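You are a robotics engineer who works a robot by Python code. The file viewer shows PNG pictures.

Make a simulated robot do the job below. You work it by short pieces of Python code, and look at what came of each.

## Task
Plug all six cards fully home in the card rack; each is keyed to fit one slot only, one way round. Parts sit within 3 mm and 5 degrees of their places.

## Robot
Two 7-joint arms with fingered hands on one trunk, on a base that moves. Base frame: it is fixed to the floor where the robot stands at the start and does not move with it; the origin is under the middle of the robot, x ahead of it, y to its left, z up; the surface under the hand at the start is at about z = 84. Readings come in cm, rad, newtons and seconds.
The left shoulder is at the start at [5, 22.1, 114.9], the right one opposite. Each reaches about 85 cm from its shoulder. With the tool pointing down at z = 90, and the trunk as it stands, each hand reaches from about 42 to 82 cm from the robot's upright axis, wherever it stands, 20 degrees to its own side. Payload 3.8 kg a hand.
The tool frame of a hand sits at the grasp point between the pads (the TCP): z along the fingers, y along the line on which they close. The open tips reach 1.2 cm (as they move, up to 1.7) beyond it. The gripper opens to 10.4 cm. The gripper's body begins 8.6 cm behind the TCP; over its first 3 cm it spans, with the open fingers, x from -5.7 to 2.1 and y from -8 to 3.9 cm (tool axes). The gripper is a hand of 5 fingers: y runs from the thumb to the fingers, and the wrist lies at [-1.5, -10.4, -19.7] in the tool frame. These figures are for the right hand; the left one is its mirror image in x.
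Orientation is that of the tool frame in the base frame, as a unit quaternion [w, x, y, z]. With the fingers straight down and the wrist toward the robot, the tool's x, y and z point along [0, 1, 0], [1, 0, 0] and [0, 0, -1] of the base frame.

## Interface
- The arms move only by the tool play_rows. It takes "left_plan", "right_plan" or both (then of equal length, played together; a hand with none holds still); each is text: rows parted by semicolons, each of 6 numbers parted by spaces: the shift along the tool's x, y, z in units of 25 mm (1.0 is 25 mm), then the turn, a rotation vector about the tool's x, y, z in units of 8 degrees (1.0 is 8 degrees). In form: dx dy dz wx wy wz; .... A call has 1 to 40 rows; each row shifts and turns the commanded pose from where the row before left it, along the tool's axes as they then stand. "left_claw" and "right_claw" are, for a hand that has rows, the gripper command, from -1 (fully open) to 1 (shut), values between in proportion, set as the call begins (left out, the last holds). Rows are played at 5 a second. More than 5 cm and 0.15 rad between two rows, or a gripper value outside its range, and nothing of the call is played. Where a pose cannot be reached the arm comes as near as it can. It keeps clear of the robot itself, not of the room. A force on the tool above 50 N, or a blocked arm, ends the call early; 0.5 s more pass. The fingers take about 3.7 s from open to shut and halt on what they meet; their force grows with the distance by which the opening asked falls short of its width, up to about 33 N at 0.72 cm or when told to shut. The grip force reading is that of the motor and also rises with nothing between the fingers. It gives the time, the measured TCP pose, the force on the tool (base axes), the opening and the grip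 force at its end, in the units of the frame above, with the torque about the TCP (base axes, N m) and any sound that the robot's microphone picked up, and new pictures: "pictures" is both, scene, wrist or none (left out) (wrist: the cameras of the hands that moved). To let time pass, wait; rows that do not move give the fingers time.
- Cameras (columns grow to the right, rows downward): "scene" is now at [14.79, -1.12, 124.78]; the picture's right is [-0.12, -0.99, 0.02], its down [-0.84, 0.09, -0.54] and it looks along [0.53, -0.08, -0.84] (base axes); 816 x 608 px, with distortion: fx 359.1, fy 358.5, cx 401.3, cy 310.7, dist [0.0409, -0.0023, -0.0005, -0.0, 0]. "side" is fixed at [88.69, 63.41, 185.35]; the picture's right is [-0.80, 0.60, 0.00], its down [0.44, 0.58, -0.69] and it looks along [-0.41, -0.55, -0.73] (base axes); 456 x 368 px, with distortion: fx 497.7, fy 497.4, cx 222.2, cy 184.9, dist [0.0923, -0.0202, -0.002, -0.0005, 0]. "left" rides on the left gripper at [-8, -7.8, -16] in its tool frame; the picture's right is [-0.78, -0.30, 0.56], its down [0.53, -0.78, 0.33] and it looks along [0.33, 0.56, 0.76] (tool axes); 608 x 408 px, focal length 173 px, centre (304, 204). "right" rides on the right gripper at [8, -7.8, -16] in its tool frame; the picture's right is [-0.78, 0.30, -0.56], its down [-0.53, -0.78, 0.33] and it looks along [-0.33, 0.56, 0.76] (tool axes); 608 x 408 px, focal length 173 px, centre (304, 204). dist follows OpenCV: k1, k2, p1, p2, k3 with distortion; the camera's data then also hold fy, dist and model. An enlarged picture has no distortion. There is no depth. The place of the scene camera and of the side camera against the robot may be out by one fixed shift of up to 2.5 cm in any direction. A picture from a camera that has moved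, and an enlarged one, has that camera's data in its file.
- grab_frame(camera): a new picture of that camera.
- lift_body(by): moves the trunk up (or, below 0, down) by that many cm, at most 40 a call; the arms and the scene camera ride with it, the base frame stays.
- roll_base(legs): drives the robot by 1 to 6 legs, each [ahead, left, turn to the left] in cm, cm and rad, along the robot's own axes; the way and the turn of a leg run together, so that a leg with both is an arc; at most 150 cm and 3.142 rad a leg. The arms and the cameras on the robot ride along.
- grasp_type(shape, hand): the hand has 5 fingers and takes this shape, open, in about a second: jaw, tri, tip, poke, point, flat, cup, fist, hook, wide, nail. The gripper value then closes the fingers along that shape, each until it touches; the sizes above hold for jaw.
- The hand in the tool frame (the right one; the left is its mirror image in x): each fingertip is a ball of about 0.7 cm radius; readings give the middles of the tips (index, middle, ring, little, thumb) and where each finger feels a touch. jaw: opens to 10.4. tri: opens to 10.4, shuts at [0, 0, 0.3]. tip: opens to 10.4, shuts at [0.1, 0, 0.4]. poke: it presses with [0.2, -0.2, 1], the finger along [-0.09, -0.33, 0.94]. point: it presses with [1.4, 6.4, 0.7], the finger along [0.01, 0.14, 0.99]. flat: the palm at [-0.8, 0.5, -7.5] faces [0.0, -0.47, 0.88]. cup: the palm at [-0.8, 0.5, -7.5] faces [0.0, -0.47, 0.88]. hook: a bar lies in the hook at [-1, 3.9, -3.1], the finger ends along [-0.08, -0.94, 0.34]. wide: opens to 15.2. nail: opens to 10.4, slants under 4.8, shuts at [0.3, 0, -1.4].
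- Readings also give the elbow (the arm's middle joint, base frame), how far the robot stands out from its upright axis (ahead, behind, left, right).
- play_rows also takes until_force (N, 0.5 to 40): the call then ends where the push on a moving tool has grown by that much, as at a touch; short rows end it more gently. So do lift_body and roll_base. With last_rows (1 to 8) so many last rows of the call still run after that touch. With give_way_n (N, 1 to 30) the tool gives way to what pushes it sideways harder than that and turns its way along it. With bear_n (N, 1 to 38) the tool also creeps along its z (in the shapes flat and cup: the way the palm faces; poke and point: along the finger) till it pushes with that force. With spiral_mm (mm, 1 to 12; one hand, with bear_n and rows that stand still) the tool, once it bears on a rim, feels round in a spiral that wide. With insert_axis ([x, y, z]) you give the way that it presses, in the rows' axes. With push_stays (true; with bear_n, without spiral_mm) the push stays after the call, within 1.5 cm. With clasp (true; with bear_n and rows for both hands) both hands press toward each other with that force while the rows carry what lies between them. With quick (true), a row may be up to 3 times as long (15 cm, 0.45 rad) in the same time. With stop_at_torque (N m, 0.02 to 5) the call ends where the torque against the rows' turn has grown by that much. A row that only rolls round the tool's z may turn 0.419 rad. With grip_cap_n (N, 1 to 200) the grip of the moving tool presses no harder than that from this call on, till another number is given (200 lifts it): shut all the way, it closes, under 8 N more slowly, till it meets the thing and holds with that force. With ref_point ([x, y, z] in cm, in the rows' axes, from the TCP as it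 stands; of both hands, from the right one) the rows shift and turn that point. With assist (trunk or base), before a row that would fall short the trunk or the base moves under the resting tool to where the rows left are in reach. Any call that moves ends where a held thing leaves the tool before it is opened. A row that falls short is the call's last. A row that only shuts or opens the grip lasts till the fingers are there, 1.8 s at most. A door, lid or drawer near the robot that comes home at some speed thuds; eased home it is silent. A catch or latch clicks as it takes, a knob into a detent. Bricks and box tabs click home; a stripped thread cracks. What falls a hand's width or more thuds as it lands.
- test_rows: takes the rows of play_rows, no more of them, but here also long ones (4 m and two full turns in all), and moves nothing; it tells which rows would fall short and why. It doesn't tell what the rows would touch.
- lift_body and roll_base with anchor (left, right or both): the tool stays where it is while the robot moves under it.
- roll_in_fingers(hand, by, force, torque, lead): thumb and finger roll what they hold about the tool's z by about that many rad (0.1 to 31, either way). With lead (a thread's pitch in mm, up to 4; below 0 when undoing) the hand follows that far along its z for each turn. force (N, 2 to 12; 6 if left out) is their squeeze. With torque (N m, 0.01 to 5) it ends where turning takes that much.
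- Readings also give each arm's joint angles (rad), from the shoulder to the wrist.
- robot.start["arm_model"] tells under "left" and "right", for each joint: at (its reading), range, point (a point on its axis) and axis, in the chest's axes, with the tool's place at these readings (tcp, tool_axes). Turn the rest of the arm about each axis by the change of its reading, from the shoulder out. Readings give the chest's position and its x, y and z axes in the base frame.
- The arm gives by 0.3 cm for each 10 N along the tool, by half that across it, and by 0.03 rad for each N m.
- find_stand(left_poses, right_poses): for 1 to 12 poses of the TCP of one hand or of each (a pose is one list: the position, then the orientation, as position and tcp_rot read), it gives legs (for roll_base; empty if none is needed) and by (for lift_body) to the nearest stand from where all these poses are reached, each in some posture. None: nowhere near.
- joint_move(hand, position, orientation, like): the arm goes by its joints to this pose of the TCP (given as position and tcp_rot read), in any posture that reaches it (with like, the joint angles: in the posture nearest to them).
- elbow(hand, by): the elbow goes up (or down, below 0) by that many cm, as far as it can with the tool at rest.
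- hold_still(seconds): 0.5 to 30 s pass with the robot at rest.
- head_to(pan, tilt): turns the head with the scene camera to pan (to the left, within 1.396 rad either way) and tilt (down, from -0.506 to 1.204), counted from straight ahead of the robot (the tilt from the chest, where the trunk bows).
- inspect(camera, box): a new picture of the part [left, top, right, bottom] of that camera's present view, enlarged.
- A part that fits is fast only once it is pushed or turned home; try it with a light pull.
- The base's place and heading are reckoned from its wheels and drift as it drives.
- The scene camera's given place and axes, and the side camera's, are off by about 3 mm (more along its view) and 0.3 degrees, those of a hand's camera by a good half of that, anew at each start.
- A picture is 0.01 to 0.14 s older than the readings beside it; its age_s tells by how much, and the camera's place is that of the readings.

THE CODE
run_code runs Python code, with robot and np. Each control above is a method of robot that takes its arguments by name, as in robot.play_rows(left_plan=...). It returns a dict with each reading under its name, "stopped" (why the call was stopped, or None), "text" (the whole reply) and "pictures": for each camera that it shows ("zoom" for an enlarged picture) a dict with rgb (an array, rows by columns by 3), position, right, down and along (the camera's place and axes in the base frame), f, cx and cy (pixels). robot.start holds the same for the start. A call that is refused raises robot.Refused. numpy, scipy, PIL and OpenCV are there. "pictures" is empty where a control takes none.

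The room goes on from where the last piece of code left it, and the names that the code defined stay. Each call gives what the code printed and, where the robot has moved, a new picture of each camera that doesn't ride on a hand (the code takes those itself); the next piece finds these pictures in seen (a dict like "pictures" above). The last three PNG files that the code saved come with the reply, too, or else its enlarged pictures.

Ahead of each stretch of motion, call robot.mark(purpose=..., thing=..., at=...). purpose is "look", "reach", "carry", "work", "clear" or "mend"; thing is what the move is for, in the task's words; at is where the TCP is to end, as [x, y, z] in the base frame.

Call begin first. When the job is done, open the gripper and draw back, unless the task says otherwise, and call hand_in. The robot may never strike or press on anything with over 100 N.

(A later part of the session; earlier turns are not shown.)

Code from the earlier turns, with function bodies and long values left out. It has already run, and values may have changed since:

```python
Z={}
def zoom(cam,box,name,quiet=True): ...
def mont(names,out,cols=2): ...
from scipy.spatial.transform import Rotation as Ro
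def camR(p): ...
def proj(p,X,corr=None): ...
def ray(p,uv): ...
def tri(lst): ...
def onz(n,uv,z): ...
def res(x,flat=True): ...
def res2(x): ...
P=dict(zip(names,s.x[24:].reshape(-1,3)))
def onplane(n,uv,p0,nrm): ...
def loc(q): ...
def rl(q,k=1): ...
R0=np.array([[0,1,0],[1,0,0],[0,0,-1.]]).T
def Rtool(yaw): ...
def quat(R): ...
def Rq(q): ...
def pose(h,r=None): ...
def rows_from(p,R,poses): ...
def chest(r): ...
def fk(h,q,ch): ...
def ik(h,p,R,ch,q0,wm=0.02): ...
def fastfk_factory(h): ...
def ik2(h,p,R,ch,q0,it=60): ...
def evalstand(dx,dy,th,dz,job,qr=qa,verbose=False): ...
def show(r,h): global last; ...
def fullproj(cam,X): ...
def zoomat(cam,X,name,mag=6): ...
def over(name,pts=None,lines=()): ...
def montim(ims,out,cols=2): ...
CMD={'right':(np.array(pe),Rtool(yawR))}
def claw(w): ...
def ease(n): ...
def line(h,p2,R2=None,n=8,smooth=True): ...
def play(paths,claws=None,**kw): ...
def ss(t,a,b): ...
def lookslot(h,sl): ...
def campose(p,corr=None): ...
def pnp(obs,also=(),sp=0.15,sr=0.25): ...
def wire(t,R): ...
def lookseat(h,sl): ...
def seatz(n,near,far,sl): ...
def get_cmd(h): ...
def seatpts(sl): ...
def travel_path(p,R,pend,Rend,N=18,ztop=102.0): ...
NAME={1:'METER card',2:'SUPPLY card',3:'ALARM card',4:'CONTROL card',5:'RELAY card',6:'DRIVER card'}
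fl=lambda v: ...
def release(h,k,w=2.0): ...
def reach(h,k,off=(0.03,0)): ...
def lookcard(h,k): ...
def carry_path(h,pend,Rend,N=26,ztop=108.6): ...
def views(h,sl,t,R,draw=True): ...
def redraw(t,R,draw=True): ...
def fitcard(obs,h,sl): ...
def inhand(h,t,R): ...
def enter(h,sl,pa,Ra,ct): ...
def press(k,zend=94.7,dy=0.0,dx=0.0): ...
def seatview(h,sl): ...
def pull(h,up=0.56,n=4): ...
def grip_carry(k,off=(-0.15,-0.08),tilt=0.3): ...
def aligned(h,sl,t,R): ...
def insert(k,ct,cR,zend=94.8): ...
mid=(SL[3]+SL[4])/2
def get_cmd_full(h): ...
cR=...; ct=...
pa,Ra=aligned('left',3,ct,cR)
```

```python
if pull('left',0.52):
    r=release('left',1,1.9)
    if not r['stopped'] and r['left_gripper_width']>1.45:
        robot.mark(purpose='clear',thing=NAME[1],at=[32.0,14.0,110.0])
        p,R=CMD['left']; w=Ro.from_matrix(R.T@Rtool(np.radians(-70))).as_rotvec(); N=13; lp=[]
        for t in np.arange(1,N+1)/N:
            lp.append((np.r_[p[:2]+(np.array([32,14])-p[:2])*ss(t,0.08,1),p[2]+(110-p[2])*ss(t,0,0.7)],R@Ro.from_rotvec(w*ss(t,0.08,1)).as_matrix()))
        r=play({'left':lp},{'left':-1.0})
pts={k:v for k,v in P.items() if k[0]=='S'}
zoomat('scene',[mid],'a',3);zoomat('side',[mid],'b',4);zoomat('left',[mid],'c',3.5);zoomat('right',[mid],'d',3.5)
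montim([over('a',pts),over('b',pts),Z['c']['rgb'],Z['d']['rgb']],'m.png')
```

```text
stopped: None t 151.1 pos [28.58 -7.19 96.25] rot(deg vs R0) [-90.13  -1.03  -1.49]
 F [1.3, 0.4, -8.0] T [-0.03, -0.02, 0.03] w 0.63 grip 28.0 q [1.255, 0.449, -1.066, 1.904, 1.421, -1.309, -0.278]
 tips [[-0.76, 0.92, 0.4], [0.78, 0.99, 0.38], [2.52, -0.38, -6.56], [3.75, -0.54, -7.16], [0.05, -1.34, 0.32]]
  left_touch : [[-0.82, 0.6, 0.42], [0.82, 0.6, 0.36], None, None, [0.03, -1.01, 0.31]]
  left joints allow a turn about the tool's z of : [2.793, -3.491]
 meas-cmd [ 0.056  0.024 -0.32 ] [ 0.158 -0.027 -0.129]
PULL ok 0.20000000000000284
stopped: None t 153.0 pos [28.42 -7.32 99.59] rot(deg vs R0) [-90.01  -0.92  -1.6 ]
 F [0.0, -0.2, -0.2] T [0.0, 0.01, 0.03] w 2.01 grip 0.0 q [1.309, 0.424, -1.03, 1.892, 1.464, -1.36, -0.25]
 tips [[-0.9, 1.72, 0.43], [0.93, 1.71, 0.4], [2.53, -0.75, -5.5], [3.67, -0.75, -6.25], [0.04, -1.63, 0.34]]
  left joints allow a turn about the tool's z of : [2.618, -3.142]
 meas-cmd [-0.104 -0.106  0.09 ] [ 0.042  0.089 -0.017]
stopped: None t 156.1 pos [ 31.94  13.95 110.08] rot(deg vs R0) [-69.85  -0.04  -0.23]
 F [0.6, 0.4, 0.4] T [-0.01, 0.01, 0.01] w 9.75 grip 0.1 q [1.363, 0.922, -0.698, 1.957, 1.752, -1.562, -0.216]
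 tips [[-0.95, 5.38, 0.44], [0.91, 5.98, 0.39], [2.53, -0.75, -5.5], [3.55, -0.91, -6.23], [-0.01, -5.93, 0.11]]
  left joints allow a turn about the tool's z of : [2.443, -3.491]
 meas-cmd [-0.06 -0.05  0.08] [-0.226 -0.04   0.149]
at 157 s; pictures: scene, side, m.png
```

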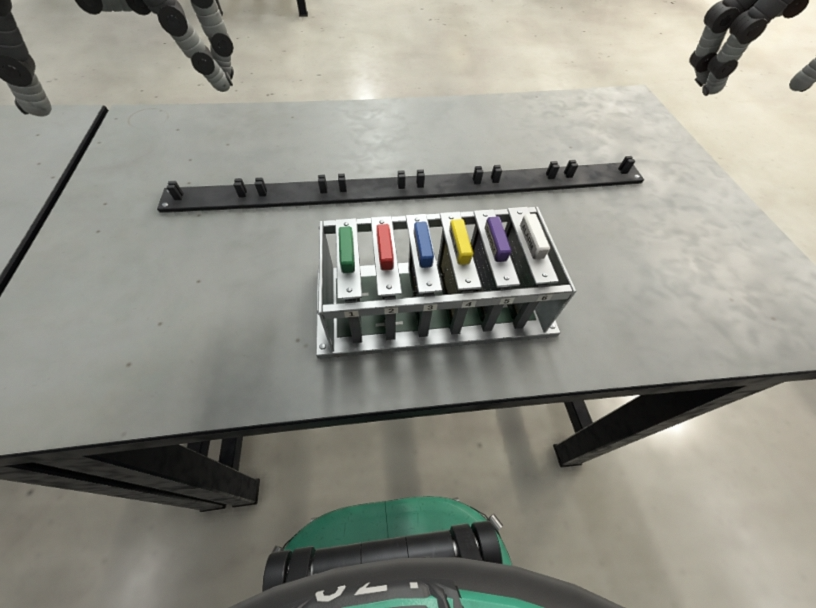

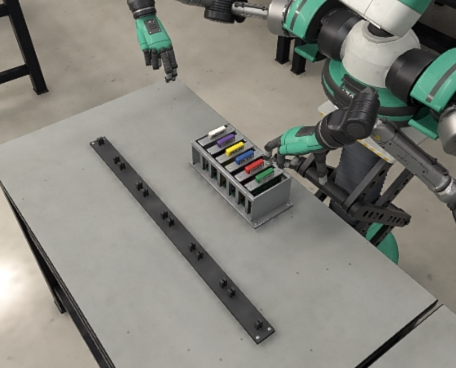

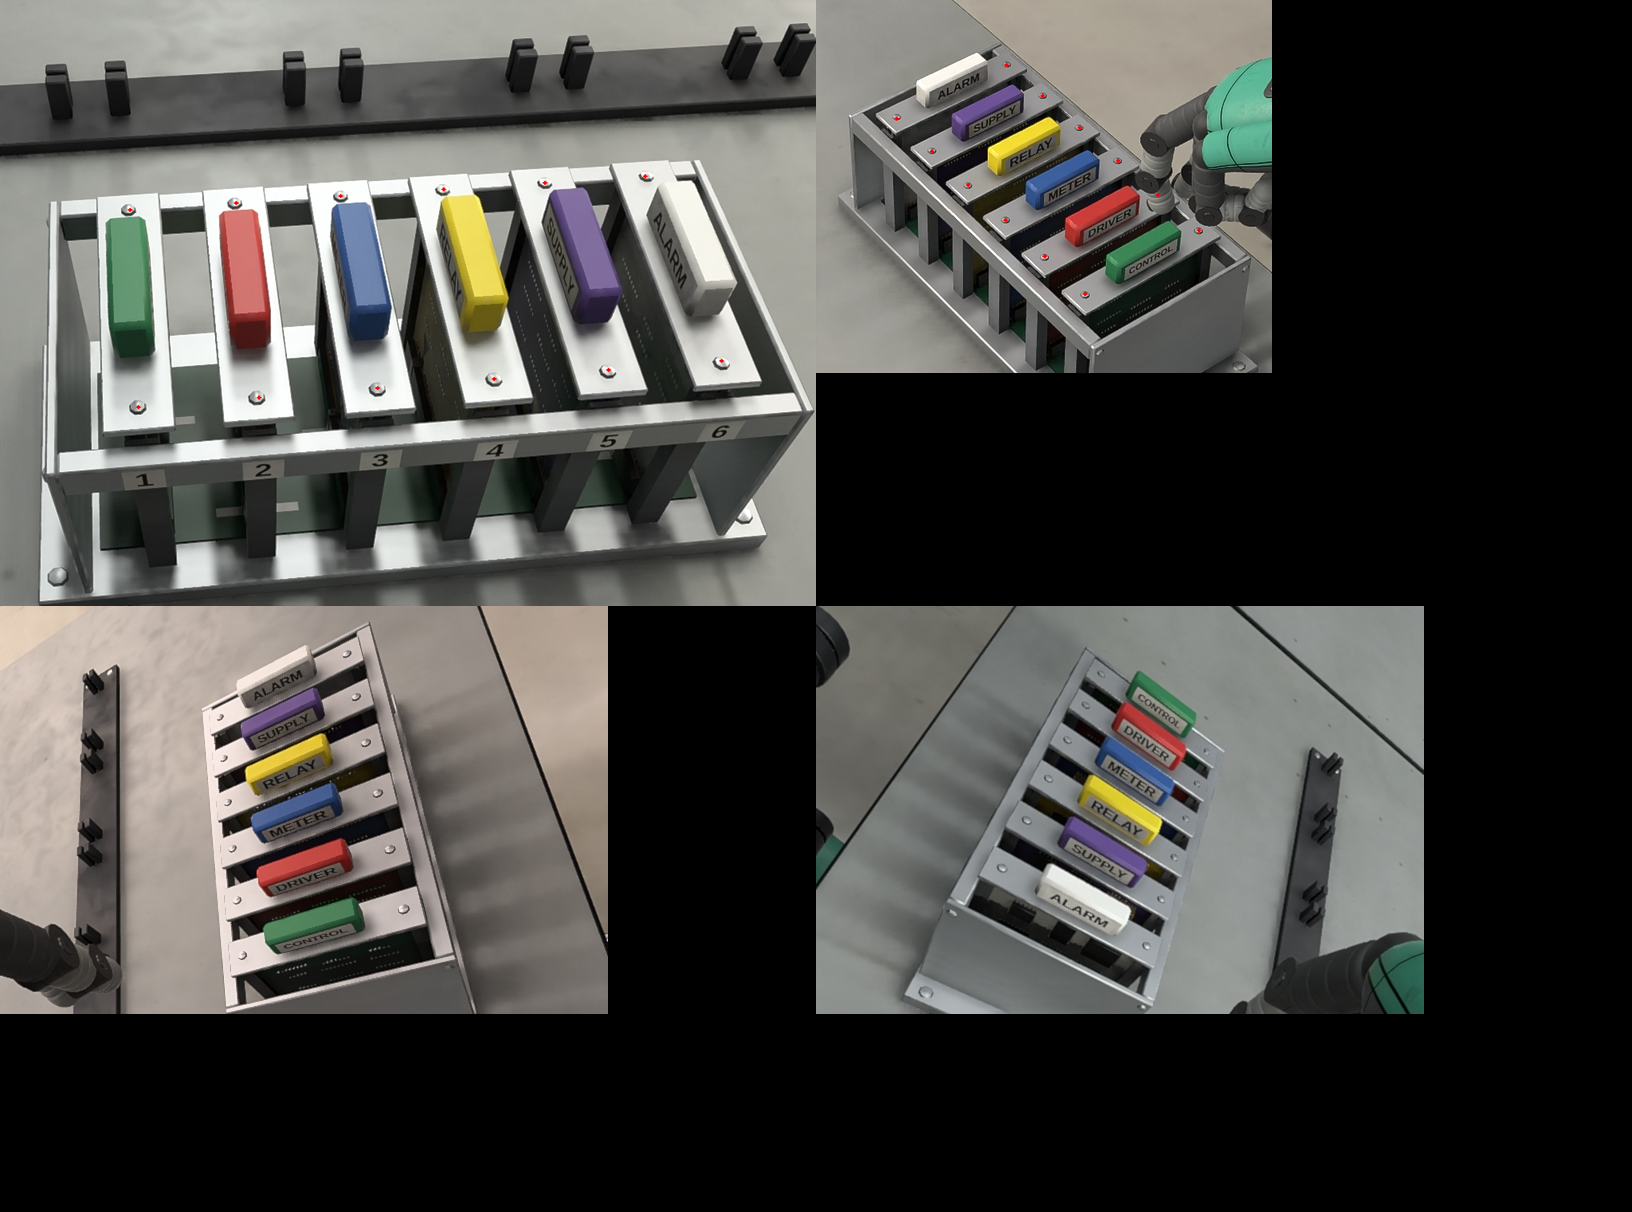

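Request:
hand_in()

```text
Handed in.
```

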